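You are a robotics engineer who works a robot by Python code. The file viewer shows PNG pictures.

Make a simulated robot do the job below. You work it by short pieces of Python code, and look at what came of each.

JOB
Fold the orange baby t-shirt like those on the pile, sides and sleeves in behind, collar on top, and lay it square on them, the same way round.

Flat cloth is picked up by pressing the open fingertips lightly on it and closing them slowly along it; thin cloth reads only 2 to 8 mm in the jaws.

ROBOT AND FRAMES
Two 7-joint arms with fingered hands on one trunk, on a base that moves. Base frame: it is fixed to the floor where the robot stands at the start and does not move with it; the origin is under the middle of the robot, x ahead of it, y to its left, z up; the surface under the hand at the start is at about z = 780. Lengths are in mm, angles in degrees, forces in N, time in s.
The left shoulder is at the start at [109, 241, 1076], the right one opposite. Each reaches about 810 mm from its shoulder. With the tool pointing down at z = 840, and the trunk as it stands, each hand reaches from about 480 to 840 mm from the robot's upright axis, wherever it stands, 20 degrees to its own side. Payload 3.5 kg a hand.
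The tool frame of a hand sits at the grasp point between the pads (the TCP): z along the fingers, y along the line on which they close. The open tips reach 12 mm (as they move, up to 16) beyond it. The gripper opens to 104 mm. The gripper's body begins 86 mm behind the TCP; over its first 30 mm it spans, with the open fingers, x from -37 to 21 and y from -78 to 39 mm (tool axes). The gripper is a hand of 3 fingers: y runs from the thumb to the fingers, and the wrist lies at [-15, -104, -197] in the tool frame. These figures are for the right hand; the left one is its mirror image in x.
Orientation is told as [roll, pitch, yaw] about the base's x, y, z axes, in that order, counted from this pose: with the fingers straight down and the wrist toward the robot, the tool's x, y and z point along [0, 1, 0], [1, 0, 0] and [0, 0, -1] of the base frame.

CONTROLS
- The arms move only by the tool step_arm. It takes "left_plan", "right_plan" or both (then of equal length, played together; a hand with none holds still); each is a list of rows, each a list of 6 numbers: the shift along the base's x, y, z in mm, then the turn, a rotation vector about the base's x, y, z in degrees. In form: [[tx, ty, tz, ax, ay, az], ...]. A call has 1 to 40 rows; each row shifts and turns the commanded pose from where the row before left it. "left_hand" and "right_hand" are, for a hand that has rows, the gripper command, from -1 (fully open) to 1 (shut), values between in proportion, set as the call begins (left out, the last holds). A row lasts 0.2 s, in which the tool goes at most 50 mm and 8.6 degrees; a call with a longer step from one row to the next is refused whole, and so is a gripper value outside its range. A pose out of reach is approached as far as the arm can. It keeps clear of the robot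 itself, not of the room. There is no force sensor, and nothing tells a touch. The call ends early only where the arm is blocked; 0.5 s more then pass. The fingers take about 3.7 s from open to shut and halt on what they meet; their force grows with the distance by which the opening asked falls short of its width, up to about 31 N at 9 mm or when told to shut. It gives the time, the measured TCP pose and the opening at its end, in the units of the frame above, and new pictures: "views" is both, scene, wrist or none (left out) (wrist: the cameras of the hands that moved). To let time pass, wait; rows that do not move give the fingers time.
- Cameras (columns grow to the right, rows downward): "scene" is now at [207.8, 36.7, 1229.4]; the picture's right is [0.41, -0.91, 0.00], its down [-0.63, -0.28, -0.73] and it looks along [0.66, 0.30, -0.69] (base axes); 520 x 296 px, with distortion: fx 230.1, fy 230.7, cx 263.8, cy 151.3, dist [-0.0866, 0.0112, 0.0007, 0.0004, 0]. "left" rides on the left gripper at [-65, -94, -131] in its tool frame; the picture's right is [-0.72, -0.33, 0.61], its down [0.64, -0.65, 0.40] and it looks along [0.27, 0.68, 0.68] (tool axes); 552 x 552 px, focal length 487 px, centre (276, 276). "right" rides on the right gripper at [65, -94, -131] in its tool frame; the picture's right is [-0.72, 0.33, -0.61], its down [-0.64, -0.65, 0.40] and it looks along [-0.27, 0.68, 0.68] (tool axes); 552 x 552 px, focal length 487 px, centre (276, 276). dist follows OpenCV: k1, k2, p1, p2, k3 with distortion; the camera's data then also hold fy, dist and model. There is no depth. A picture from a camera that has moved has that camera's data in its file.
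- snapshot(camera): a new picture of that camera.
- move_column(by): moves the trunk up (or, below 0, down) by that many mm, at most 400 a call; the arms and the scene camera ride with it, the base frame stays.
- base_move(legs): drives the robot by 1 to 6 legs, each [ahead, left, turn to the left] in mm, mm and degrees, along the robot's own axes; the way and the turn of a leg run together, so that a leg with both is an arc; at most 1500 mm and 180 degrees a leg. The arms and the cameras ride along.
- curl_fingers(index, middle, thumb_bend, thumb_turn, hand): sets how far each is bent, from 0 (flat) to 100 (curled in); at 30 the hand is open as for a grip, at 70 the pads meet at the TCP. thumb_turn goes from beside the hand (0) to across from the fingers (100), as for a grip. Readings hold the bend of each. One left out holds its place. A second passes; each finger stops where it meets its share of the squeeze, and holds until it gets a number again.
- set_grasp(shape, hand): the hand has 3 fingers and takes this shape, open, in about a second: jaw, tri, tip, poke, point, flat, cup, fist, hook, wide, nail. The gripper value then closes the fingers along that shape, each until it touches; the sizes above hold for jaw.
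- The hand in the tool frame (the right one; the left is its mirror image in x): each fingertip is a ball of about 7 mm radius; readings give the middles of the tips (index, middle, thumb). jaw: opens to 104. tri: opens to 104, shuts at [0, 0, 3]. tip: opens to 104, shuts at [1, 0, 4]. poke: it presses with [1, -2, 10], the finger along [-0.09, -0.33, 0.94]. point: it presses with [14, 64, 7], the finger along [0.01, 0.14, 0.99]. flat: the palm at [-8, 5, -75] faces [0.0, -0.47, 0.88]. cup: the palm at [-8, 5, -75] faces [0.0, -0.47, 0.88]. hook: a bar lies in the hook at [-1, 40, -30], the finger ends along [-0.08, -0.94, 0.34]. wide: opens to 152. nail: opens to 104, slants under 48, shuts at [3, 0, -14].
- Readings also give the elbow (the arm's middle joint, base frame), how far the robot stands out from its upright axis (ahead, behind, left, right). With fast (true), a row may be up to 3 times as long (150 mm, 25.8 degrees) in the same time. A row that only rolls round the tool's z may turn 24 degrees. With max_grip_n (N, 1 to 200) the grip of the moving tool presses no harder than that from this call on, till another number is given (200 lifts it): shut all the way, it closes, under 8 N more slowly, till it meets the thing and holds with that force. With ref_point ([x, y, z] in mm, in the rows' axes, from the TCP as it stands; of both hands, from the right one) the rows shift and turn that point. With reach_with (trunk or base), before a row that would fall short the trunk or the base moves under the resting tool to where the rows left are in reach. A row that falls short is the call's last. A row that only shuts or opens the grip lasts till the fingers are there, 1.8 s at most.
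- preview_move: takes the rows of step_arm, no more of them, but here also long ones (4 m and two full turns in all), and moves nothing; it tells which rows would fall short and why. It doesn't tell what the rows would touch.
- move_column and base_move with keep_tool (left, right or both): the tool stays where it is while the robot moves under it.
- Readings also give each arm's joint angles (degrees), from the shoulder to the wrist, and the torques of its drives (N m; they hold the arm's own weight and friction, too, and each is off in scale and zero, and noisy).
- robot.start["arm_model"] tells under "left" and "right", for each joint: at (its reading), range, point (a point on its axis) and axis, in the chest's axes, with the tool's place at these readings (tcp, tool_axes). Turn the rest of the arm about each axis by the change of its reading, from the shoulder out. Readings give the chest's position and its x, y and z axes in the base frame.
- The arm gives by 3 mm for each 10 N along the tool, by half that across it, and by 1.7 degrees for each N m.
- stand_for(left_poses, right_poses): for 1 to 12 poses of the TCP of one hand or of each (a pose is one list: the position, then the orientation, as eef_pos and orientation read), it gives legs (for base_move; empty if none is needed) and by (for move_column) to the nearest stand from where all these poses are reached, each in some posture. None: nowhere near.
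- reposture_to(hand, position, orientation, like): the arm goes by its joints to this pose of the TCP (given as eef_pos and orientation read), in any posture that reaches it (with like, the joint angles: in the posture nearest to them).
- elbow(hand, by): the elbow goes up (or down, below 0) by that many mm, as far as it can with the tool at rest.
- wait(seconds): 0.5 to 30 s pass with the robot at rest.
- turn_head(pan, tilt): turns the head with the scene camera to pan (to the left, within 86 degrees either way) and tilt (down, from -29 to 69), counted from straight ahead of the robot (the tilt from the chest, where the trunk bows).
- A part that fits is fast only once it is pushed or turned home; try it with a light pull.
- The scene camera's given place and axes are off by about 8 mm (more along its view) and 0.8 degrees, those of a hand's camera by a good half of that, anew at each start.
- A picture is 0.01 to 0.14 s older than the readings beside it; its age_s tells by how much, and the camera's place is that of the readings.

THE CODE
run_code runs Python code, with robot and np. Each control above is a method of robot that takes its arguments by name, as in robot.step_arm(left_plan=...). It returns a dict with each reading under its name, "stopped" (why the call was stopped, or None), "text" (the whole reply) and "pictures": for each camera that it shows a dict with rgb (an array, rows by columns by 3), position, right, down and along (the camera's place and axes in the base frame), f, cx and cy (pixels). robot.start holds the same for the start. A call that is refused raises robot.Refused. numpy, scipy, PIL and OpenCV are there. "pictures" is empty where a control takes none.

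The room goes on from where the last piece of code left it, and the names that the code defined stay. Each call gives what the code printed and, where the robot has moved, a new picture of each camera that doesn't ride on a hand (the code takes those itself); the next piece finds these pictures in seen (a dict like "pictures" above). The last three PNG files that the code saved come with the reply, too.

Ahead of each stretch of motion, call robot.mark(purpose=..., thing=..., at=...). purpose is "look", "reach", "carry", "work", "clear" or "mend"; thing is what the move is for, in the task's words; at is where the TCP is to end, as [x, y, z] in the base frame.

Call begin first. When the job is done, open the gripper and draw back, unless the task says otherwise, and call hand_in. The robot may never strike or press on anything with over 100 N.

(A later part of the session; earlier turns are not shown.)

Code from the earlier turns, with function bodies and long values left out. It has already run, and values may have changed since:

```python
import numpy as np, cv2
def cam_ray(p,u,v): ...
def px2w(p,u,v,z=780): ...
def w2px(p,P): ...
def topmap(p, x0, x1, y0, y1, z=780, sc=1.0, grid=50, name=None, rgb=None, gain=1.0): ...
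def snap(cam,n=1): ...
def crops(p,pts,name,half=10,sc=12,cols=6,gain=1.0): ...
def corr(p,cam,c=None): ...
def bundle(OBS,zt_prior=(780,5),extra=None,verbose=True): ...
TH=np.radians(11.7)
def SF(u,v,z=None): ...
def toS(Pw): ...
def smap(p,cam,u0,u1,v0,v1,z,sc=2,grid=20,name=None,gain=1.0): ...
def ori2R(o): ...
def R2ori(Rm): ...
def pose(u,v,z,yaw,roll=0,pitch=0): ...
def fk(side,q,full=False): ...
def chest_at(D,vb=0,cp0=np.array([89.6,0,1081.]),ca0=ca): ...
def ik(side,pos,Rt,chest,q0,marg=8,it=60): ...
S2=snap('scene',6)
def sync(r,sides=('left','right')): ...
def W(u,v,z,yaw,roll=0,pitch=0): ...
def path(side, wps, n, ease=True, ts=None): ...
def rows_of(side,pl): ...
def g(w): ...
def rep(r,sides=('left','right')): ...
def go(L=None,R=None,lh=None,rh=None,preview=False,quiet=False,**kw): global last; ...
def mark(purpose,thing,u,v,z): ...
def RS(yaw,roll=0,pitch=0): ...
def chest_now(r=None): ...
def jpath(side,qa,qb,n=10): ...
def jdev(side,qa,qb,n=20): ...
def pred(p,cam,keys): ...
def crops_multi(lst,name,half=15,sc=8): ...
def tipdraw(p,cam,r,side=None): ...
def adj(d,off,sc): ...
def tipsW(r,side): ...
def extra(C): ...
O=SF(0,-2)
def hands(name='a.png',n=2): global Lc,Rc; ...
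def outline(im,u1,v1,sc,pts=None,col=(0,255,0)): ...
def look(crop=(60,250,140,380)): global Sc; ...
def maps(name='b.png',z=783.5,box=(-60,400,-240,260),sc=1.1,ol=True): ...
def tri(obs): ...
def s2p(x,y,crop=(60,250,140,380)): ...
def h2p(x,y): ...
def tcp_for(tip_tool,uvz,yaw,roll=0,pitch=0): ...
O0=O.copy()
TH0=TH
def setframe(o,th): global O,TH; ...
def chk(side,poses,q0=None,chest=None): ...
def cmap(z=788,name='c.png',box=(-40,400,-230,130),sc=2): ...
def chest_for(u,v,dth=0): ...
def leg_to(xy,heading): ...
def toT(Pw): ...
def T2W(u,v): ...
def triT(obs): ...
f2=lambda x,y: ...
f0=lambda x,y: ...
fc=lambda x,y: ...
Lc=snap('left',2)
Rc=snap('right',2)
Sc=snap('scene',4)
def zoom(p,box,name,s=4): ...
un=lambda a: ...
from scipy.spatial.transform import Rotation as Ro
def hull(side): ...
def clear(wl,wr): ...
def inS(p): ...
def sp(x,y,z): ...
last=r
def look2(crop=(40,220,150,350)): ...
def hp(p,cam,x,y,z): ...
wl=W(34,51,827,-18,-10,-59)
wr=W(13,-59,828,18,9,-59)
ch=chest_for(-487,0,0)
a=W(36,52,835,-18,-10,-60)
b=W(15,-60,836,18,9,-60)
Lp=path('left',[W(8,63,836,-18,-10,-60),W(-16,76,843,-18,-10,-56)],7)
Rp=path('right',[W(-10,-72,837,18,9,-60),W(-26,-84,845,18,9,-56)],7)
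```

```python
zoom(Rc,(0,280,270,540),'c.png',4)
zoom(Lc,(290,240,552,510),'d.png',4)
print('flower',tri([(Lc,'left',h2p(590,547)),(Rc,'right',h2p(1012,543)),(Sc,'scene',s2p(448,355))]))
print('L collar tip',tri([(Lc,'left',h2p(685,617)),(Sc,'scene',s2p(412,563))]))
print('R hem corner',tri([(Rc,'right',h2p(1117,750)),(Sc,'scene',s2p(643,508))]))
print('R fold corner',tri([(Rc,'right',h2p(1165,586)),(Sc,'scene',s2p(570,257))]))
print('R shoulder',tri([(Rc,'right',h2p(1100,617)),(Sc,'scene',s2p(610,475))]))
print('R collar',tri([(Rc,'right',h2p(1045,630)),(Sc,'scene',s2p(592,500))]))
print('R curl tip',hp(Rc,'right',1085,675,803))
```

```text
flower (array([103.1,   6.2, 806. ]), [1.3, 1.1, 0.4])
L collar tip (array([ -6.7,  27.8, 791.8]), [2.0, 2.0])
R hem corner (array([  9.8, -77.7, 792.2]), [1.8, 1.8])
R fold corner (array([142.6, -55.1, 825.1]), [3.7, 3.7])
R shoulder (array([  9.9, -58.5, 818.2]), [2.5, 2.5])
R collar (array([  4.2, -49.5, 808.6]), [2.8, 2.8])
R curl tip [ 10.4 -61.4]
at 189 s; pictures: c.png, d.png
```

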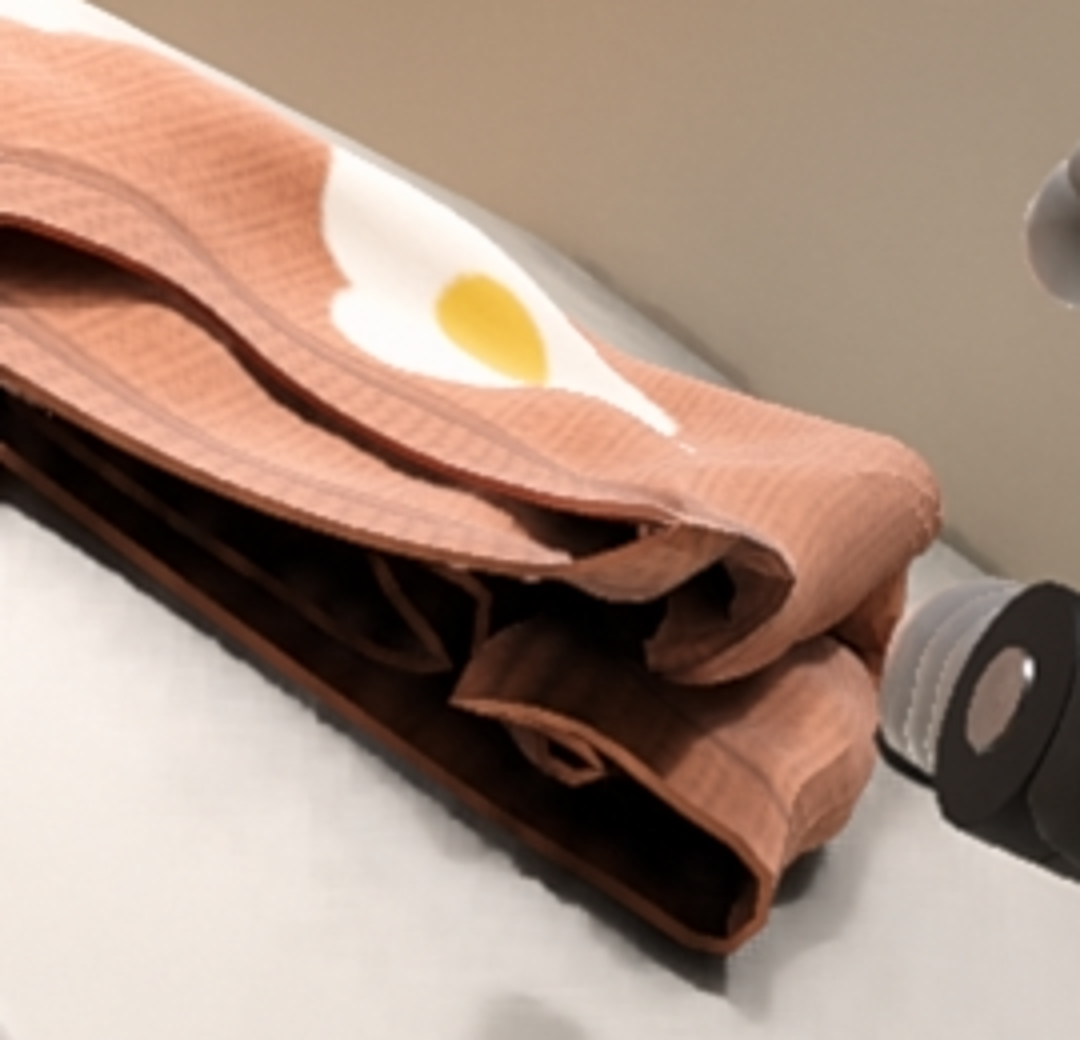

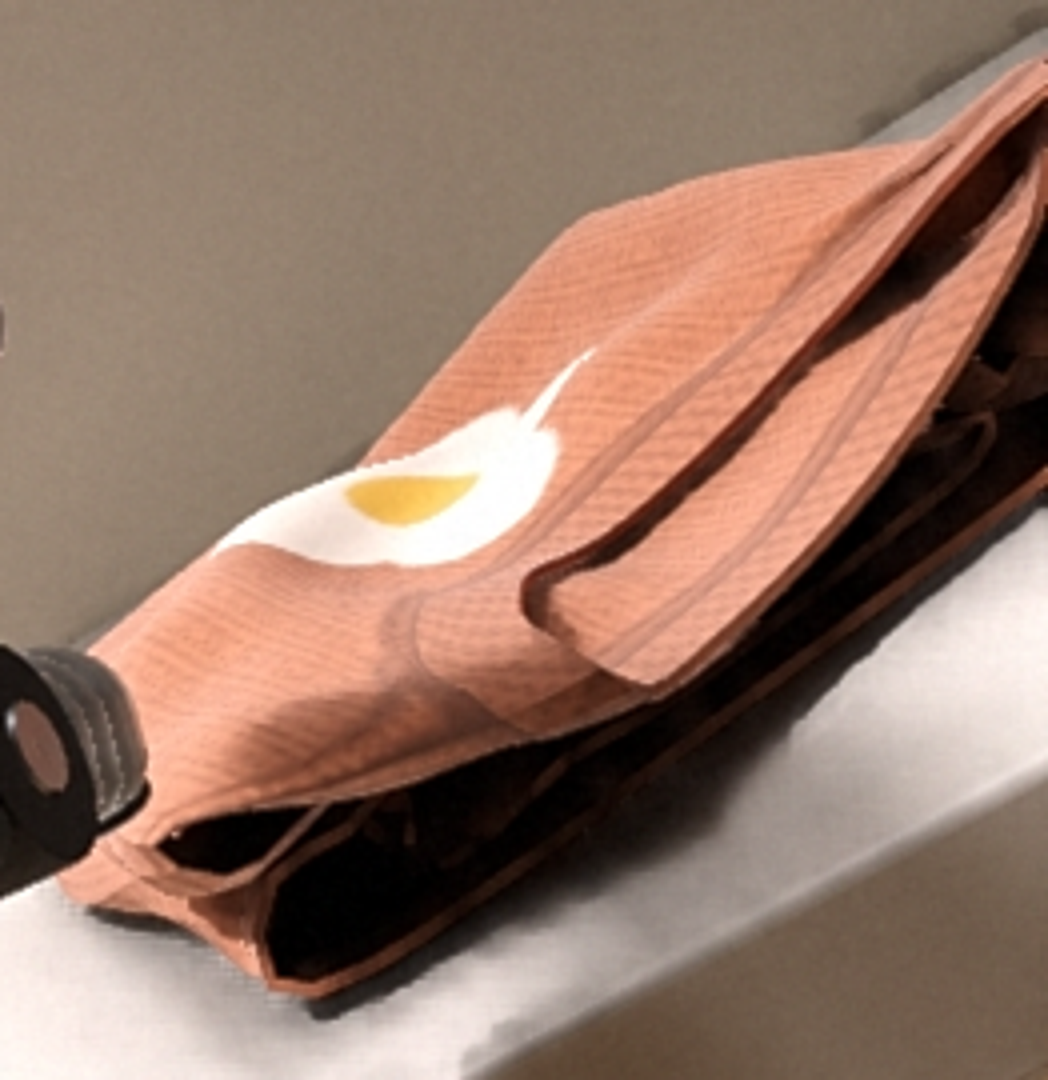

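```python
O2,TH2=np.array(O).copy(),TH
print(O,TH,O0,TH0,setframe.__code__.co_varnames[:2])
def S2T(u,v): return np.round(toT(SF(u,v,0))[:2],1)
pts={'hemL':(19,70),'hemR':(8,-78),'foldL':(158,82),'foldR':(152,-56),'flower':(103,6),'tipL':(-7,28),'c':(80,2)}
for k_,v_ in pts.items(): print(k_,S2T(*v_))
print([k for k in last.keys() if 'base' in k or 'chest' in k])
print(last.get('base'),last.get('base_pose'))
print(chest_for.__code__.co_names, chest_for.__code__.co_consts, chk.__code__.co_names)
```

```text
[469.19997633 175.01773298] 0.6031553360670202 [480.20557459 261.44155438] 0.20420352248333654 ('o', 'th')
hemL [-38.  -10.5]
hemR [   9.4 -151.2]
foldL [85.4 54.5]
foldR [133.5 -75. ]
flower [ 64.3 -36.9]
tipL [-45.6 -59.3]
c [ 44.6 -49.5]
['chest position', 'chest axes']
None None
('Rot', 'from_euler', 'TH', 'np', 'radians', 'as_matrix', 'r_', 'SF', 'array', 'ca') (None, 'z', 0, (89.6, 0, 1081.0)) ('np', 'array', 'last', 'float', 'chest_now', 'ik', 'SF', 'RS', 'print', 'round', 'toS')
at 189 s; pictures: none, as the robot has not moved
```

```python
setframe(O0,TH0)
Rs=Ro.from_euler('z',-TH).as_matrix()
print(O,TH,toS(np.array(last['chest position'])))
for st in [(-610,-70,0)]:
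    ch=chest_for(*st); print('stand',st)
    chk('left',[(-30,0,900,-18,-10,-30),(25,0,804,24,-8,0),(-30,-20,804,0,-8,0),(-130,-20,800,-18,-10,-58),(-80,-20,800,-18,-10,-58),(-80,-20,980,-18,-10,-58)],chest=ch)
    chk('right',[(-30,-120,900,18,10,-30),(65,-95,804,24,8,0),(-30,-120,804,0,8,0),(-130,-120,800,18,10,-58),(-80,-120,800,18,10,-58),(-80,-120,980,18,10,-58)],chest=ch)
for st in [(-345,-265,0),(-345,-265,-11)]:
    ch=chest_for(*st); print('stand',st)
    for pt in (-58,-50):
        chk('left',[(200,-344,980,-18,-10,pt),(350,-344,950,-18,-10,pt),(268,-344,842,-18,-10,pt),(215,-320,845,-18,-10,pt)],chest=ch)
        chk('right',[(200,-444,980,18,10,pt),(350,-444,950,18,10,pt),(268,-444,842,18,10,pt),(215,-470,845,18,10,pt)],chest=ch)
```

```text
[480.20557459 261.44155438] 0.20420352248333654 [-395.45270634 -236.35965901]
stand (-610, -70, 0)
left (-30, 0, 900, -18, -10, -30) err 0.0 [ 68.  42. -62. 124.  19. -59.  63.] elbow [-298.  354.] 946.0
left (25, 0, 804, 24, -8, 0) err 0.0 [ 80.  18. -71.  89.  29. -91.  88.] elbow [-228.  236.] 962.0
left (-30, -20, 804, 0, -8, 0) err 0.0 [ 78.  26. -73. 104.  35. -82.  75.] elbow [-243.  278.] 959.0
left (-130, -20, 800, -18, -10, -58) err 0.0 [  61.   43. -104.  123.  -65.  -68.  114.] elbow [-334.  358.] 906.0
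left (-80, -20, 800, -18, -10, -58) err 0.0 [  65.   42. -101.  116.  -61.  -62.  118.] elbow [-317.  350.] 916.0
left (-80, -20, 980, -18, -10, -58) err 0.0 [ 84.  47. -90. 140. -25. -66.  97.] elbow [-290.  373.] 998.0
right (-30, -120, 900, 18, 10, -30) err 0.0 [ 87.  42. -83. 123.  15. -58.  80.] elbow [-270. -493.] 1006.0
right (65, -95, 804, 24, 8, 0) err 0.0 [ 87.  17. -75.  68.  60. -56.  31.] elbow [-215. -370.] 994.0
right (-30, -120, 804, 0, 8, 0) err 0.0 [ 80.  26. -74. 104.  36. -81.  76.] elbow [-241. -419.] 965.0
right (-130, -120, 800, 18, 10, -58) err 0.0 [  62.   43. -105.  123.  -65.  -69.  114.] elbow [-331. -497.] 909.0
right (-80, -120, 800, 18, 10, -58) err 0.0 [  66.   42. -102.  116.  -61.  -63.  119.] elbow [-314. -490.] 919.0
right (-80, -120, 980, 18, 10, -58) err 0.0 [ 85.  47. -91. 140. -26. -66.  97.] elbow [-289. -513.] 1002.0
stand (-345, -265, 0)
left (200, -344, 980, -18, -10, -58) err 0.0 [ 53.  10. -60. 123. -27. -61.  58.] elbow [-38.   6.] 849.0
left (350, -344, 950, -18, -10, -58) err 0.0 [ 63.   7. -54.  88. -26. -35.  68.] elbow [  1. -11.] 887.0
left (268, -344, 842, -18, -10, -58) err 0.0 [ 42.   8. -55.  95. -51. -32.  78.] elbow [-84.  -4.] 815.0
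left (215, -320, 845, -18, -10, -58) err 0.0 [ 35.  15. -57. 109. -50. -37.  75.] elbow [-116.   31.] 803.0
right (200, -444, 980, 18, 10, -58) err 0.0 [ 71.  75. -74. 138. -33. -38. 110.] elbow [-145. -790.] 1025.0
right (350, -444, 950, 18, 10, -58) err 0.0 [ 73.  54. -70. 101. -40. -20. 117.] elbow [ -60. -733.] 982.0
right (268, -444, 842, 18, 10, -58) err 0.0 [ 56.  58. -73. 109. -70. -33. 136.] elbow [-109. -748.] 945.0
right (215, -470, 845, 18, 10, -58) err 0.0 [ 51.  68. -75. 118. -75. -37. 140.] elbow [-147. -775.] 970.0
left (200, -344, 980, -18, -10, -50) err 0.0 [ 51.   5. -53. 123. -16. -68.  46.] elbow [-41. -23.] 844.0
left (350, -344, 950, -18, -10, -50) err 0.0 [ 62.   3. -48.  89.  -9. -41.  49.] elbow [  1. -28.] 887.0
left (268, -344, 842, -18, -10, -50) err 0.0 [ 40.   5. -49.  98. -29. -36.  54.] elbow [-89. -21.] 811.0
left (215, -320, 845, -18, -10, -50) err 0.0 [ 33.  11. -50. 112. -30. -41.  53.] elbow [-125.   10.] 796.0
right (200, -444, 980, 18, 10, -50) err 0.0 [ 80.  76. -76. 139. -10. -37.  97.] elbow [-141. -791.] 1040.0
right (350, -444, 950, 18, 10, -50) err 0.0 [ 83.  55. -77. 102. -12. -20.  96.] elbow [ -52. -737.] 1011.0
right (268, -444, 842, 18, 10, -50) err 0.0 [ 56.  59. -68. 112. -46. -26. 116.] elbow [-111. -751.] 951.0
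right (215, -470, 845, 18, 10, -50) err 0.0 [ 49.  70. -67. 122. -54. -29. 124.] elbow [-153. -779.] 976.0
stand (-345, -265, -11)
left (200, -344, 980, -18, -10, -58) err 0.0 [ 50.  24. -56. 134. -29. -69.  62.] elbow [ 4. 13.] 854.0
left (350, -344, 950, -18, -10, -58) err 0.0 [ 58.  23. -51. 102. -25. -43.  71.] elbow [34.  8.] 883.0
left (268, -344, 842, -18, -10, -58) err 0.0 [ 39.  24. -54. 107. -51. -42.  84.] elbow [-42.  22.] 823.0
left (215, -320, 845, -18, -10, -58) err 0.0 [ 32.  29. -55. 119. -53. -47.  82.] elbow [-72.  54.] 818.0
right (200, -444, 980, 18, 10, -58) err 0.0 [ 81.  56. -82. 128. -27. -35. 104.] elbow [-154. -786.] 1005.0
right (350, -444, 950, 18, 10, -58) err 0.0 [ 77.  34. -71.  88. -37. -13. 109.] elbow [ -76. -711.] 964.0
right (268, -444, 842, 18, 10, -58) err 0.0 [ 55.  39. -65.  98. -70. -18. 128.] elbow [-148. -722.] 893.0
right (215, -470, 845, 18, 10, -58) err 0.0 [ 49.  49. -64. 110. -71. -21. 129.] elbow [-193. -756.] 906.0
left (200, -344, 980, -18, -10, -50) err 0.0 [ 50.  18. -50. 135. -18. -76.  52.] elbow [  4. -13.] 848.0
left (350, -344, 950, -18, -10, -50) err 0.0 [ 58.  20. -45. 103.  -9. -48.  55.] elbow [36. -8.] 881.0
left (268, -344, 842, -18, -10, -50) err 0.0 [ 38.  20. -48. 110. -33. -45.  66.] elbow [-46.   9.] 817.0
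left (215, -320, 845, -18, -10, -50) err 0.0 [ 30.  25. -48. 123. -36. -49.  65.] elbow [-79.  40.] 809.0
right (200, -444, 980, 18, 10, -50) err 0.0 [ 92.  56. -87. 129.  -8. -36.  95.] elbow [-145. -788.] 1036.0
right (350, -444, 950, 18, 10, -50) err 0.0 [ 89.  36. -84.  89. -12. -16.  97.] elbow [ -64. -721.] 1012.0
right (268, -444, 842, 18, 10, -50) err 0.0 [ 62.  41. -70. 101. -35. -19. 101.] elbow [-134. -734.] 919.0
right (215, -470, 845, 18, 10, -50) err 0.0 [ 56.  51. -68. 113. -38. -20. 103.] elbow [-182. -765.] 927.0
at 189 s; pictures: none, as the robot has not moved
```

```python
for st in [(-615,-80,0)]:
    ch=chest_for(*st); print('stand',st)
    chk('left',[(-130,-20,830,-18,-10,-60),(-128,-25,797,-22,-6,-72),(-80,-30,797,-22,-6,-72),(-80,-30,900,-22,-6,-65)],chest=ch)
    chk('right',[(-130,-140,830,18,10,-60),(-128,-135,797,16,6,-72),(-80,-130,797,16,6,-72),(-80,-130,900,16,6,-65)],chest=ch)
print(clear(W(-80,-30,797,-22,-6,-72),W(-80,-130,797,16,6,-72)),clear(W(-80,-30,797,-22,-6,-50),W(-80,-130,797,16,6,-50)))
print(ch)
for dz in (0,80):
  for st in [(-345,-275,-6)]:
    ch=chest_for(*st); ch=(np.array(ch[0])+[0,0,dz],ch[1]); print('stand',st,dz)
    for pt in (-52,):
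        chk('left',[(200,-344,980,-22,-6,-60),(350,-344,950,-22,-6,pt),(268,-344,842,-22,-6,pt),(215,-320,845,-22,-6,pt)],chest=ch)
        chk('right',[(200,-444,980,16,6,-60),(350,-444,950,16,6,pt),(268,-444,842,16,6,pt),(215,-470,845,16,6,pt)],chest=ch)
print(last['text'][-900:])
print(robot.start['text'][:2500])
```

```text
stand (-615, -80, 0)
left (-130, -20, 830, -18, -10, -60) err 0.0 [ 26.  43. -61. 127. -67. -41.  99.] elbow [-443.  347.] 845.0
left (-128, -25, 797, -22, -6, -72) err 0.0 [  30.   40.  -70.  111. -100.  -50.  126.] elbow [-431.  332.] 837.0
left (-80, -30, 797, -22, -6, -72) err 0.0 [ 35.  36. -69. 104. -98. -47. 130.] elbow [-404.  316.] 837.0
left (-80, -30, 900, -22, -6, -65) err 0.0 [ 48.  43. -70. 127. -56. -47.  97.] elbow [-368.  348.] 883.0
right (-130, -140, 830, 18, 10, -60) err 0.0 [ 50.  47. -88. 127. -66. -59. 108.] elbow [-373. -523.] 894.0
right (-128, -135, 797, 16, 6, -72) err 0.0 [ 46.  39. -92. 111. -87. -70. 118.] elbow [-376. -486.] 858.0
right (-80, -130, 797, 16, 6, -72) err 0.0 [ 50.  36. -90. 104. -84. -66. 122.] elbow [-354. -473.] 862.0
right (-80, -130, 900, 16, 6, -65) err 0.0 [ 61.  42. -87. 128. -55. -65.  99.] elbow [-326. -500.] 911.0
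(50, 10, 10) (55, 10, 10)
(array([ -18.05510648,   76.55928455, 1081.        ]), array([[ 0.94837729, -0.2027873 ,  0.24372856],
       [ 0.1963995 ,  0.97922281,  0.05047376],
       [-0.2489    ,  0.        ,  0.9685    ]]))
stand (-345, -275, -6) 0
left (200, -344, 980, -22, -6, -60) err 0.0 [ 54.  22. -61. 130. -30. -64.  63.] elbow [-10.  21.] 860.0
left (350, -344, 950, -22, -6, -52) err 0.0 [ 67.  20. -57.  98. -12. -44.  64.] elbow [36.  8.] 909.0
left (268, -344, 842, -22, -6, -52) err 0.0 [ 46.  21. -59. 106. -36. -44.  74.] elbow [-37.  21.] 838.0
left (215, -320, 845, -22, -6, -52) err 0.0 [ 40.  27. -60. 119. -38. -49.  72.] elbow [-67.  53.] 830.0
right (200, -444, 980, 16, 6, -60) err 0.0 [ 75.  60. -78. 135. -29. -47.  99.] elbow [-132. -787.] 995.0
right (350, -444, 950, 16, 6, -52) err 0.0 [ 87.  43. -83.  99. -16. -29.  98.] elbow [ -51. -732.] 1007.0
right (268, -444, 842, 16, 6, -52) err 0.0 [ 67.  48. -81. 109. -43. -36. 110.] elbow [-105. -748.] 943.0
right (215, -470, 845, 16, 6, -52) err 0.0 [ 62.  58. -81. 120. -47. -38. 112.] elbow [-148. -779.] 956.0
stand (-345, -275, -6) 80
left (200, -344, 980, -22, -6, -60) err 0.0 [ 44.  24. -64. 122. -45. -54.  74.] elbow [-50.  35.] 913.0
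left (350, -344, 950, -22, -6, -52) err 0.0 [ 60.  20. -60.  91. -28. -37.  77.] elbow [14.  7.] 961.0
left (268, -344, 842, -22, -6, -52) err 0.0 [ 43.  20. -63.  93. -55. -38.  93.] elbow [-54.  15.] 905.0
left (215, -320, 845, -22, -6, -52) err 0.0 [ 36.  26. -64. 106. -56. -43.  90.] elbow [-84.  51.] 899.0
right (200, -444, 980, 16, 6, -60) err 0.0 [ 63.  57. -81. 127. -50. -46. 110.] elbow [-142. -777.] 1035.0
right (350, -444, 950, 16, 6, -52) err 0.0 [ 76.  39. -82.  92. -38. -27. 112.] elbow [ -57. -718.] 1042.0
right (268, -444, 842, 16, 6, -52) err 0.0 [ 61.  43. -85.  96. -64. -36. 128.] elbow [-106. -726.] 991.0
right (215, -470, 845, 16, 6, -52) err 0.0 [ 57.  52. -86. 107. -67. -40. 128.] elbow [-144. -760.] 1004.0
nt torques: [5.05, 3.05, 3.06, 4.5, -0.84, 0.13, 0.13]
left_elbow: [-47.0, 362.0, 862.0]
right_eef_pos: [495.5, 91.4, 844.7]
right_orientation: [9.2, -56.2, 52.3]
right_grip_width: 27.0
right_shape: jaw
right_bend: [60.0, 59.0, 60.0, 100.0]
right_fingertips: [[5.7, 21.1, 3.8], [-11.0, 21.1, 3.5], [-0.7, -22.1, 2.8]]
right_joint angles: [49.9, 54.2, -88.4, 136.7, -60.2, -60.4, 103.4]
right_joint torques: [6.35, 2.1, 4.57, 5.12, -0.79, -0.18, 0.09]
right_elbow: [520.0, -357.0, 914.0]
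left joints allow a turn about the tool's z of: [120.0, -90.0]
right joints allow a turn about the tool's z of: [120.0, -110.0]
trunk travel left (down, up): [-175.0, 579.0]
robot x, y, heading: [71.7, -102.9, 34.6]
stands out: [500.0, 240.0, 520.0, 530.0]
chest position: [140.9, -50.2, 1080.9]
chest axes: [[0.7954, 0.5526, -0.249], [-0.5706, 0.8212, 0.0], [0.2045, 0.1421, 0.9685]]
head pan, tilt: [-8.0, 52.0]
t: 0.0
left_eef_pos: [355.9, 441.8, 1047.6]
left_orientation: [0.0, 0.1, 0.1]
left_grip_width: 103.7
left_shape: jaw
left_bend: [30.0, 30.0, 30.0, 97.0]
left_fingertips: [[-5.3, 58.0, 2.4], [11.1, 59.1, 4.1], [0.4, -59.6, 2.2]]
left_joint angles: [13.9, 72.6, 58.1, 127.4, 90.4, -113.6, 24.3]
left_joint torques: [3.72, 11.4, 2.73, -0.45, -0.35, 0.5, 0.06]
left_elbow: [124.0, 536.0, 1009.0]
right_eef_pos: [544.9, 1.2, 1102.6]
right_orientation: [0.0, 0.1, 0.1]
right_grip_width: 103.7
right_shape: jaw
right_bend: [30.0, 30.0, 30.0, 97.0]
right_fingertips: [[5.7, 58.1, 3.1], [-9.9, 58.4, 3.9], [0.0, -58.4, 0.9]]
right_joint angles: [114.1, 4.9, -57.2, 87.2, 58.2, -115.1, 66.9]
right_joint torques: [12.58, 0.53, 5.93, 0.29, -0.46, 0.26, 0.05]
right_elbow: [405.0, -242.0, 1142.0]
trunk travel left (down, up): [-175.0, 579.0]
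robot x, y, heading: [-0.3, 1.0, 0.1]
stands out: [620.0, 240.0, 600.0, 310.0]
chest position: [89.6, -0.0, 1081.0]
chest axes: [[0.9685, 0.0, -0.2489], [0.0, 1.0, 0.0], [0.2489, 0.0, 0.9685]]
head pan, tilt: [24.0, 43.4]
at 189 s; pictures: none, as the robot has not moved
```

```python
tgt=SF(-615,-85,0)[:2]
leg=leg_to(tgt,np.degrees(TH0)); print(leg)
mark('reach','orange baby t-shirt, folded',-150,-90,843)
r=robot.base_move(legs=[leg]); last=r; sync(r); rep(r)
print(r['robot x, y, heading'], toS(np.r_[r['robot x, y, heading'][:2],0]))
look((50,190,150,400))
im=smap(Sc,'scene',-140,180,-220,120,803,3,name='c.png')
```

```text
[-101.45868817164762, 214.60712092942455, -22.900000000000002]
t 190.6 stopped None chest z 1081.0
left uvz [-145.4   -8.8] 842.8 err [0. 0. 0.] rot err 0.0 w 29.3 bend [59.0, 59.0, 59.0, 100.0]
    tips tool [[-6.3, 21.1, 4.0], [11.0, 20.8, 4.0], [0.0, -21.6, 3.1]] uvz [[-134.2, -19.8, 858.7], [-126.6, -4.4, 856.8], [-154.6, -6.4, 823.2]]
    q [26.8, 47.4, -60.5, 134.4, -56.6, -43.7, 91.7] tau [5.47, 3.92, 3.01, 4.78, -0.77, -0.02, 0.08] elbow [-446.  364.] 862.0
right uvz [-155.6 -168.3] 844.5 err [0. 0. 0.] rot err 0.0 w 27.0 bend [60.0, 59.0, 60.0, 100.0]
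    tips tool [[5.7, 21.1, 3.8], [-11.0, 21.1, 3.5], [-0.7, -22.1, 2.8]] uvz [[-144.0, -158.0, 860.4], [-137.1, -173.2, 859.2], [-164.9, -171.6, 824.6]]
    q [50.0, 54.2, -88.4, 136.8, -59.8, -60.4, 102.9] tau [6.11, 2.84, 4.52, 5.54, -0.69, -0.28, 0.04] elbow [-392. -550.] 914.0
[-106.8, 53.9, 11.6] [-616.89603909  -84.19215137]
at 191 s; pictures: scene, a.png, b.png, c.png
```

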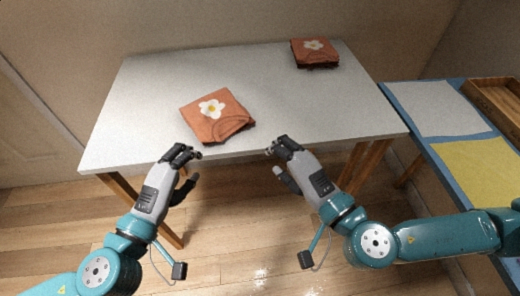

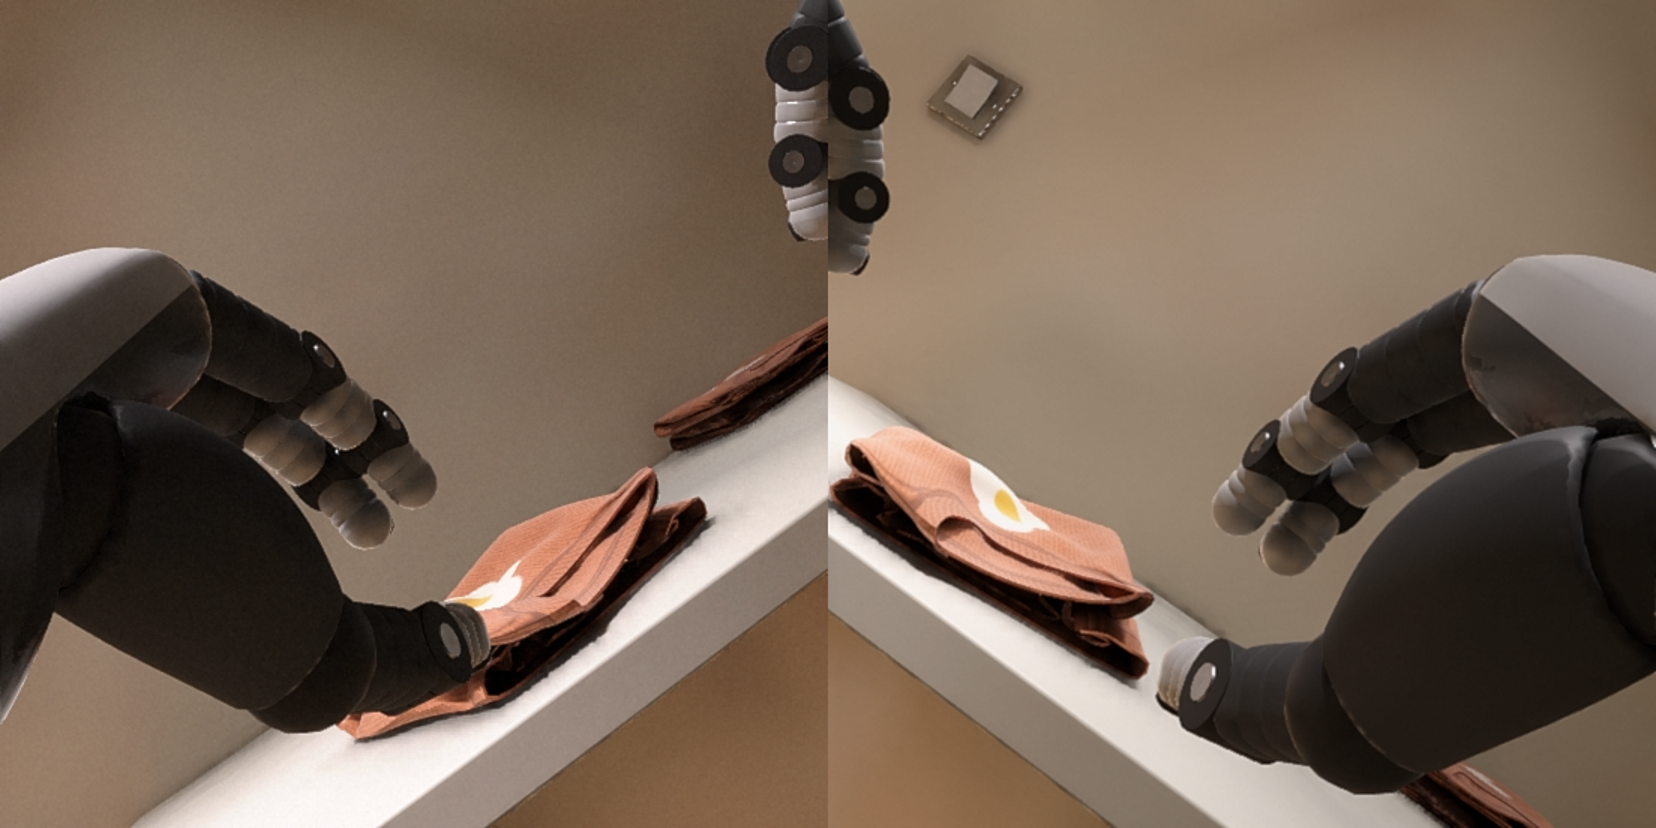

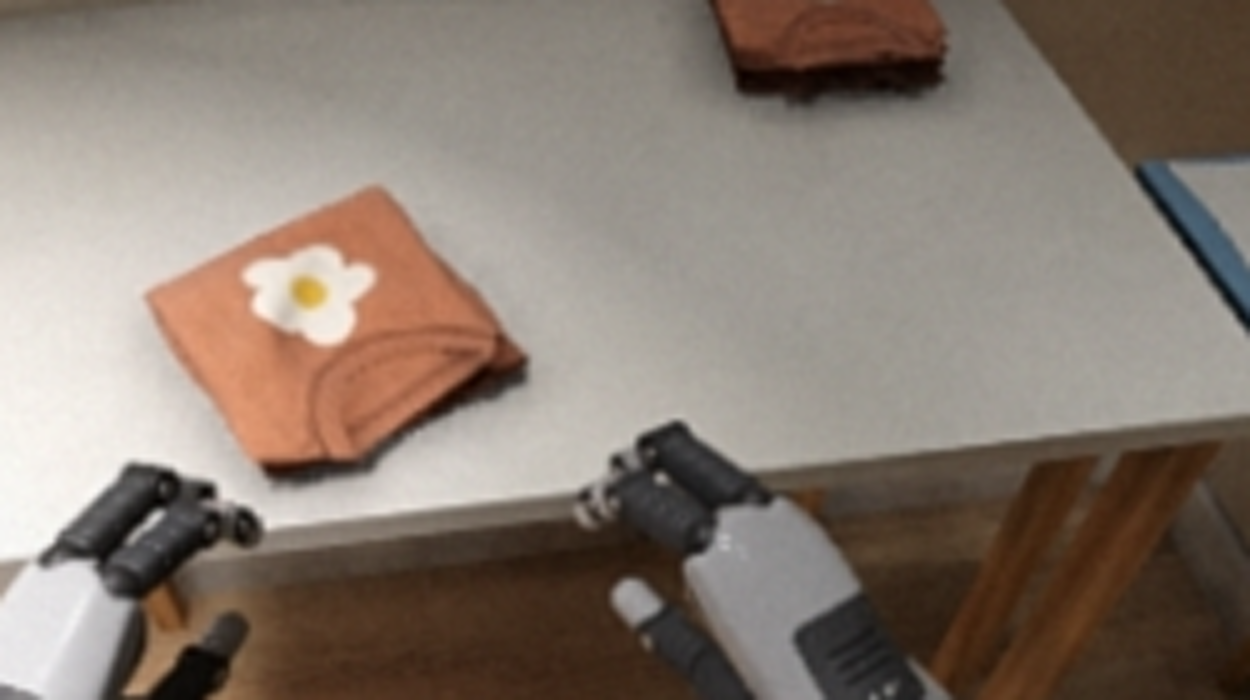

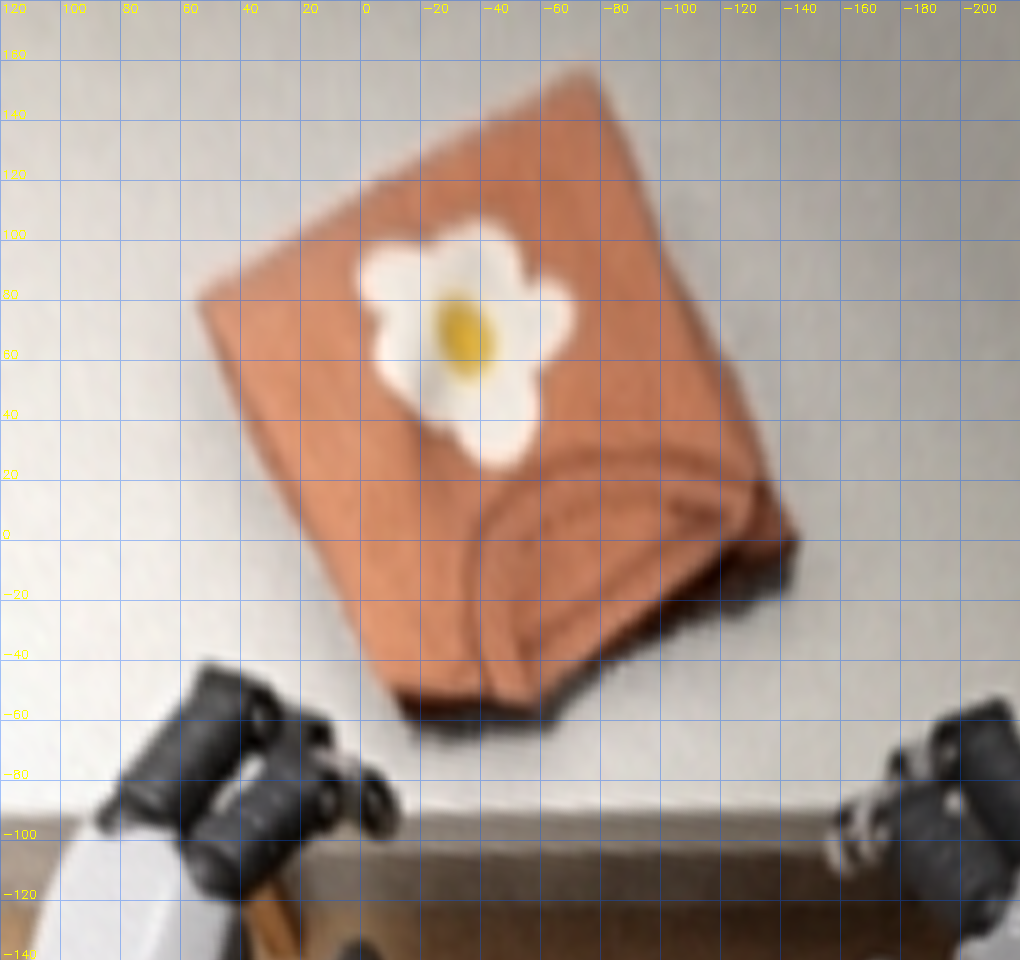

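```python
print(s2p(0,0),s2p(5,5),h2p(0,0))
def s3(x,y,crop=(50,190,150,400)):
    a=s2p(x,y); return (a[0]-140+crop[2],a[1]-60+crop[0])
a0=s2p(0,0)
if abs(a0[0]-150)<2: s3=lambda x,y: s2p(x,y)
print('R fold top',tri([(Lc,'left',h2p(508,528)),(Rc,'right',h2p(1115,532)),(Sc,'scene',s3(375,187))]))
print('L fold',tri([(Lc,'left',h2p(338,722)),(Sc,'scene',s3(145,297))]))
print('R shoulder',tri([(Lc,'left',h2p(652,468)),(Rc,'right',h2p(1153,597)),(Sc,'scene',s3(497,337))]))
print('R hem',tri([(Lc,'left',h2p(706,508)),(Rc,'right',h2p(1148,665)),(Sc,'scene',s3(527,360))]))
print('L collar tip',tri([(Lc,'left',h2p(582,612)),(Rc,'right',h2p(945,560)),(Sc,'scene',s3(360,458))]))
print('L shoulder',tri([(Rc,'right',h2p(847,450)),(Sc,'scene',s3(262,463))]))
print('L hem',tri([(Lc,'left',h2p(487,688)),(Rc,'right',h2p(832,492))]))
print('flower',tri([(Lc,'left',h2p(478,601)),(Rc,'right',h2p(1007,506)),(Sc,'scene',s3(309,292))]))
print('edge',hp(Lc,'left',400,785,780.5),hp(Lc,'left',800,495,780.5),hp(Rc,'right',850,580,780.5),hp(Rc,'right',1150,790,780.5))
zoom(Lc,(200,190,552,510),'c.png',3)
```

```text
(139.6, 59.6) (140.6, 60.6) (-0.16666666666666669, -0.16666666666666669)
R fold top (array([121.1, -81.5, 825.1]), [5.0, 0.8, 5.6])
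L fold (array([ 90.4,  56.1, 791.6]), [1.8, 1.8])
R shoulder (array([   3.9, -134.3,  816. ]), [1.4, 2.3, 2.8])
R hem (array([  13.6, -148.9,  787.9]), [3.2, 3.3, 1.7])
L collar tip (array([-38.4, -60.5, 787.6]), [1.3, 4.2, 4.1])
L shoulder (array([-50.9, -12. , 802.6]), [0.4, 0.4])
L hem (array([-43.8, -13.3, 786.4]), [1.2, 1.2])
flower (array([ 62.3, -37.8, 806.1]), [2.8, 1.1, 2.0])
edge [-54.4  29.9] [ -55.7 -152.4] [-100.4  -67.6] [ -90.9 -177.8]
at 191 s; pictures: c.png
```

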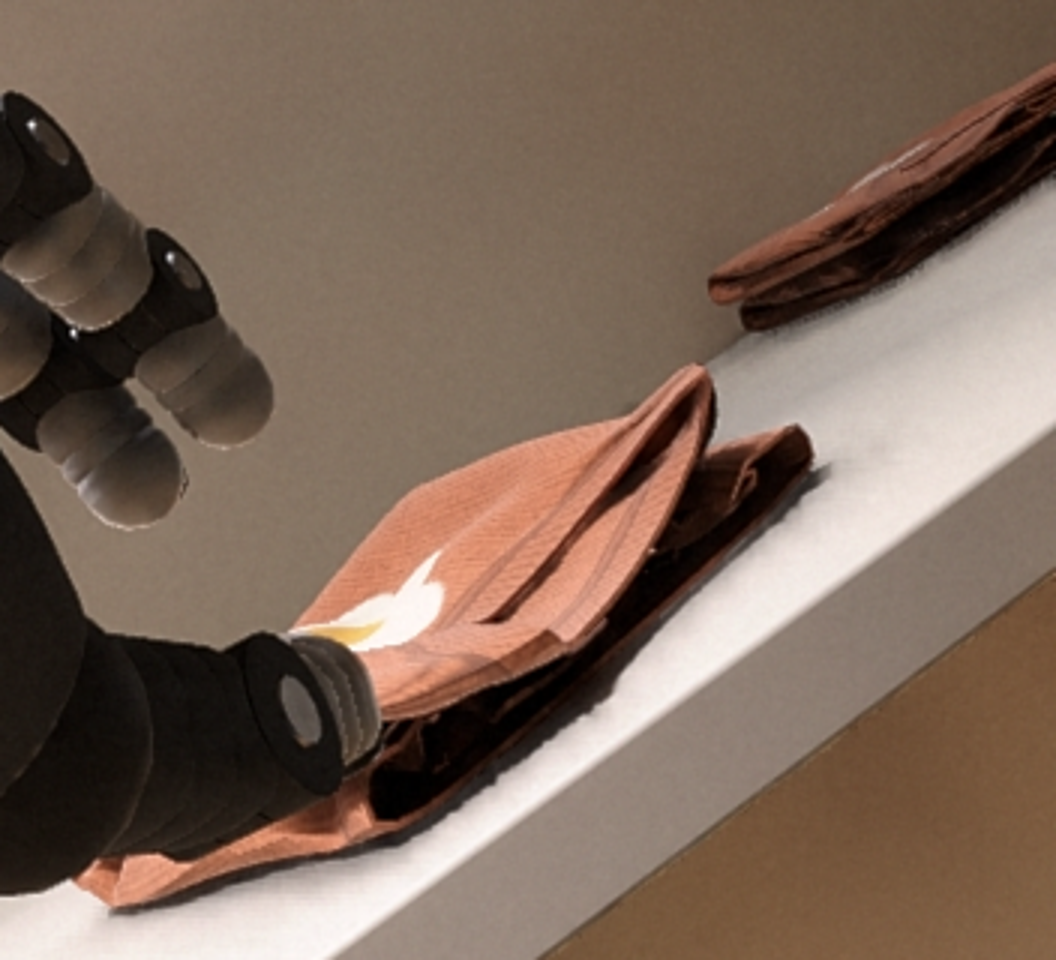

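```python
def PL(o,a,u,v):
    c,s=np.cos(np.radians(a)),np.sin(np.radians(a)); return o[0]+c*u-s*v, o[1]+s*u+c*v
pu,pv=PL((-20,-77),24,90,-41); print(pu,pv)
mark('reach','orange baby t-shirt, folded',pu,pv,802)
Rp=path('right',[W(-75,-142,876,20,5,-36),W(30,-100,880,23,1,-10),W(pu,pv,858,24,0,0)],14)
Lp=path('left',[W(-155,-18,800,-22,-6,-72)],14)
t=go(Lp,Rp,lh=g(58),rh=g(56),preview=True)
if 'every row is in reach' in t['text']:
    r=go(Lp,Rp,lh=g(58),rh=g(56))
    look((50,190,150,400))
    im=smap(Rc,'right',-100,180,-200,100,808,3,name='c.png')
```

```text
78.89529355394188 -77.84906588652461
left_plan 14 max step 4.4 1.6
right_plan 14 max step 25.1 5.8
every row is in reach
left fingertips at the last pose, as now bent (base frame): [[340.0, 204.0, 819.0], [345.0, 220.0, 819.0], [328.0, 212.0, 778.0]]
right fingertips at the last pose, as now bent (base frame): [[587.0, 218.0, 854.0], [597.0, 204.0, 854.0], [556.0, 188.0, 855.0]]
t 193.9 stopped None chest z 1081.0
left uvz [-155.3  -18.1] 800.1 err [-0.3 -0.2  0.1] rot err 0.3 w 55.5 bend [48.0, 47.0, 50.0, 100.0]
    tips tool [[-6.0, 35.5, 4.2], [10.9, 35.7, 3.7], [0.0, -37.1, 3.1]] uvz [[-144.3, -29.4, 832.7], [-136.8, -14.2, 832.5], [-163.5, -15.2, 763.9]]
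    q [21.2, 40.9, -64.5, 115.1, -103.9, -47.6, 125.5] tau [4.74, 3.81, 2.37, 5.34, -0.54, -0.46, 0.01] elbow [-467.  337.] 834.1
right uvz [ 78.7 -77.3] 857.9 err [-0.3  0.5 -0.1] rot err 0.1 w 54.3 bend [48.0, 48.0, 49.0, 100.0]
    tips tool [[5.9, 34.1, 4.7], [-10.9, 35.7, 3.8], [0.3, -36.3, 3.2]] uvz [[107.4, -58.0, 853.2], [115.7, -72.7, 854.1], [45.4, -91.8, 854.7]]
    q [97.7, 7.1, -81.4, 58.9, 62.2, -60.5, 31.2] tau [14.99, -0.03, 6.07, 1.97, -0.23, 0.57, 0.03] elbow [-208. -331.] 1045.0
at 194 s; pictures: scene, a.png, b.png, c.png
```

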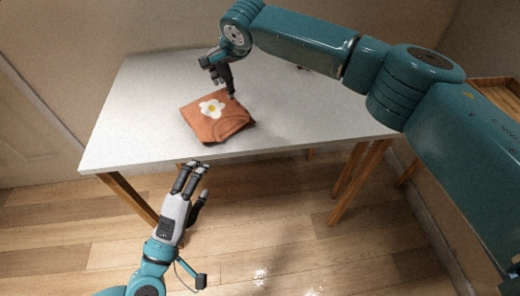

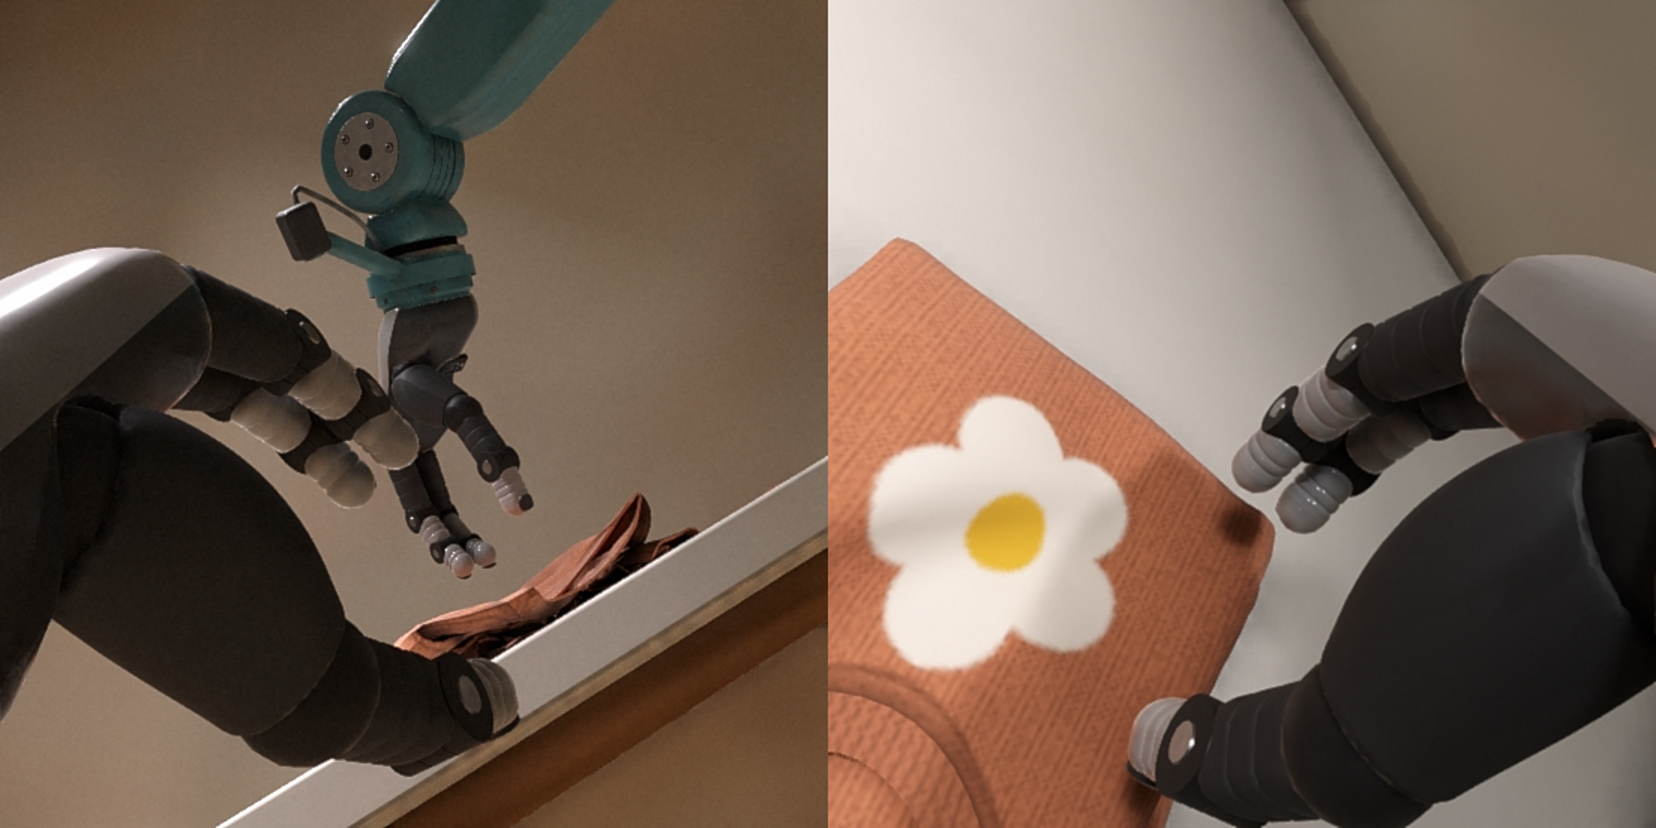

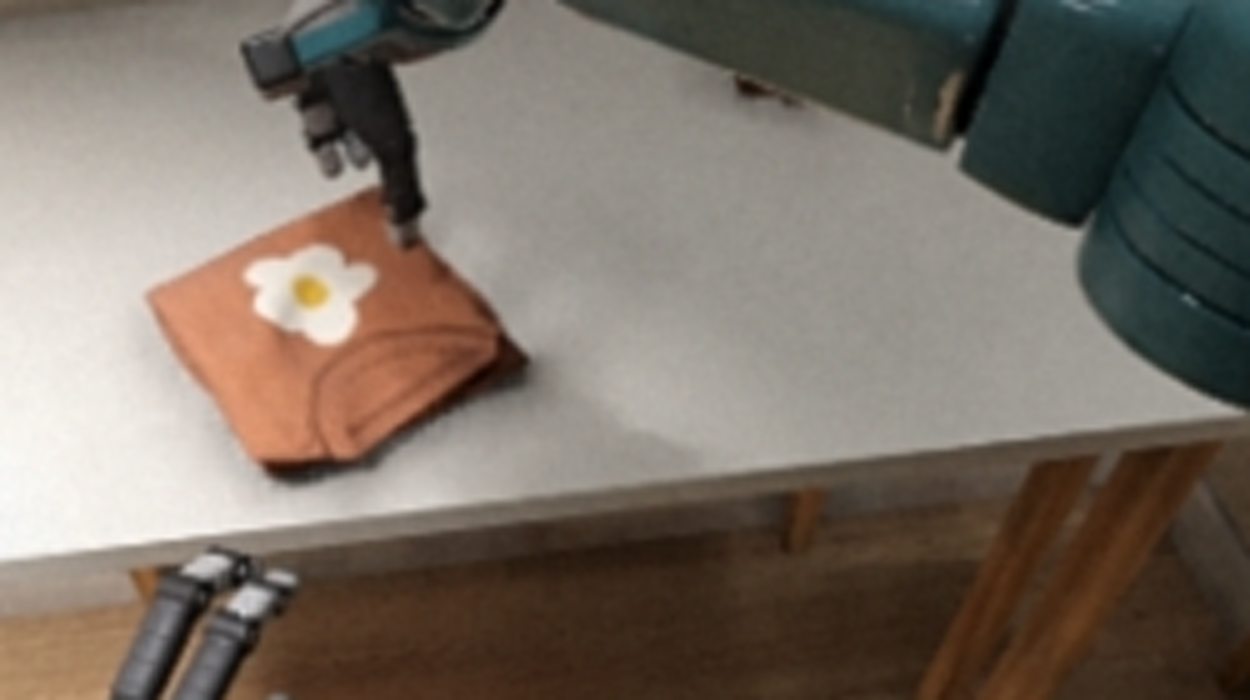

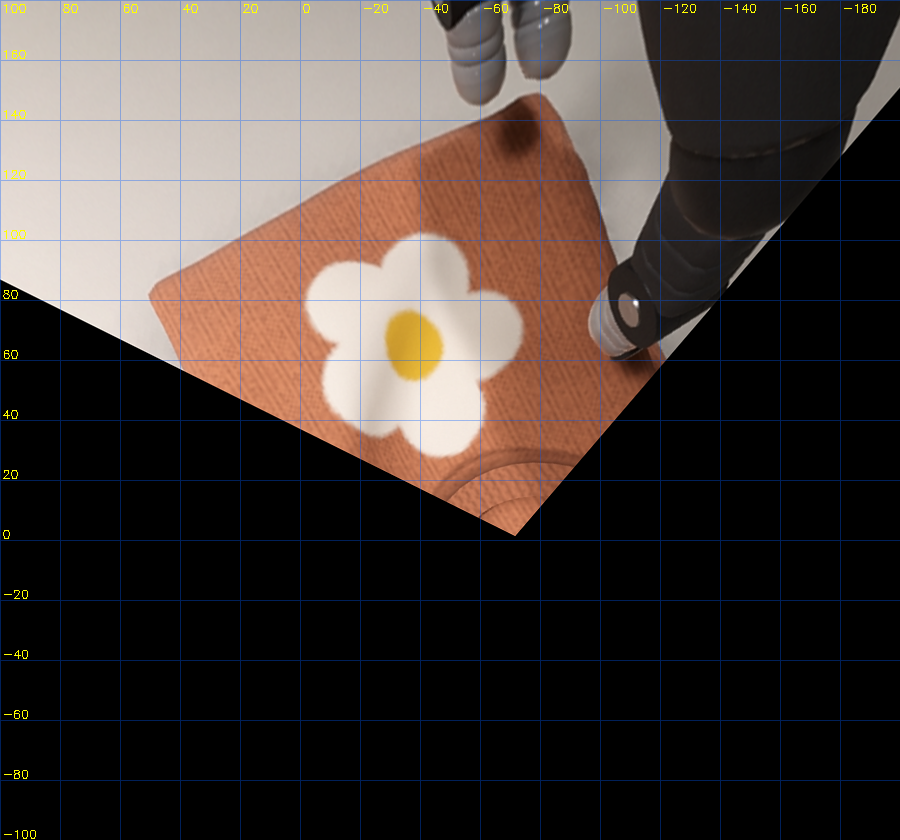

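```python
mark('work','orange baby t-shirt, press flat and slide to the table edge',pu,pv,803)
r=go(None,path('right',[W(pu+2,pv,803,24,0,0)],7))
look((50,190,150,400))
im=smap(Rc,'right',-100,180,-200,100,803,3,name='c.png')
```

```text
t 196.3 stopped None chest z 1081.1
right uvz [ 81.5 -78.2] 802.9 err [ 0.7 -0.2 -0.1] rot err 0.1 w 54.7 bend [48.0, 49.0, 49.0, 100.0]
    tips tool [[5.9, 34.1, 4.7], [-10.9, 35.7, 3.8], [0.3, -36.3, 3.2]] uvz [[110.3, -58.9, 798.3], [118.6, -73.6, 799.1], [48.2, -92.7, 799.6]]
    q [93.1, 6.0, -84.5, 55.4, 60.1, -54.1, 31.3] tau [14.31, 0.47, 5.45, 1.59, -0.17, 0.43, -0.05] elbow [-212. -325.] 1020.0
at 197 s; pictures: scene, a.png, b.png, c.png
```

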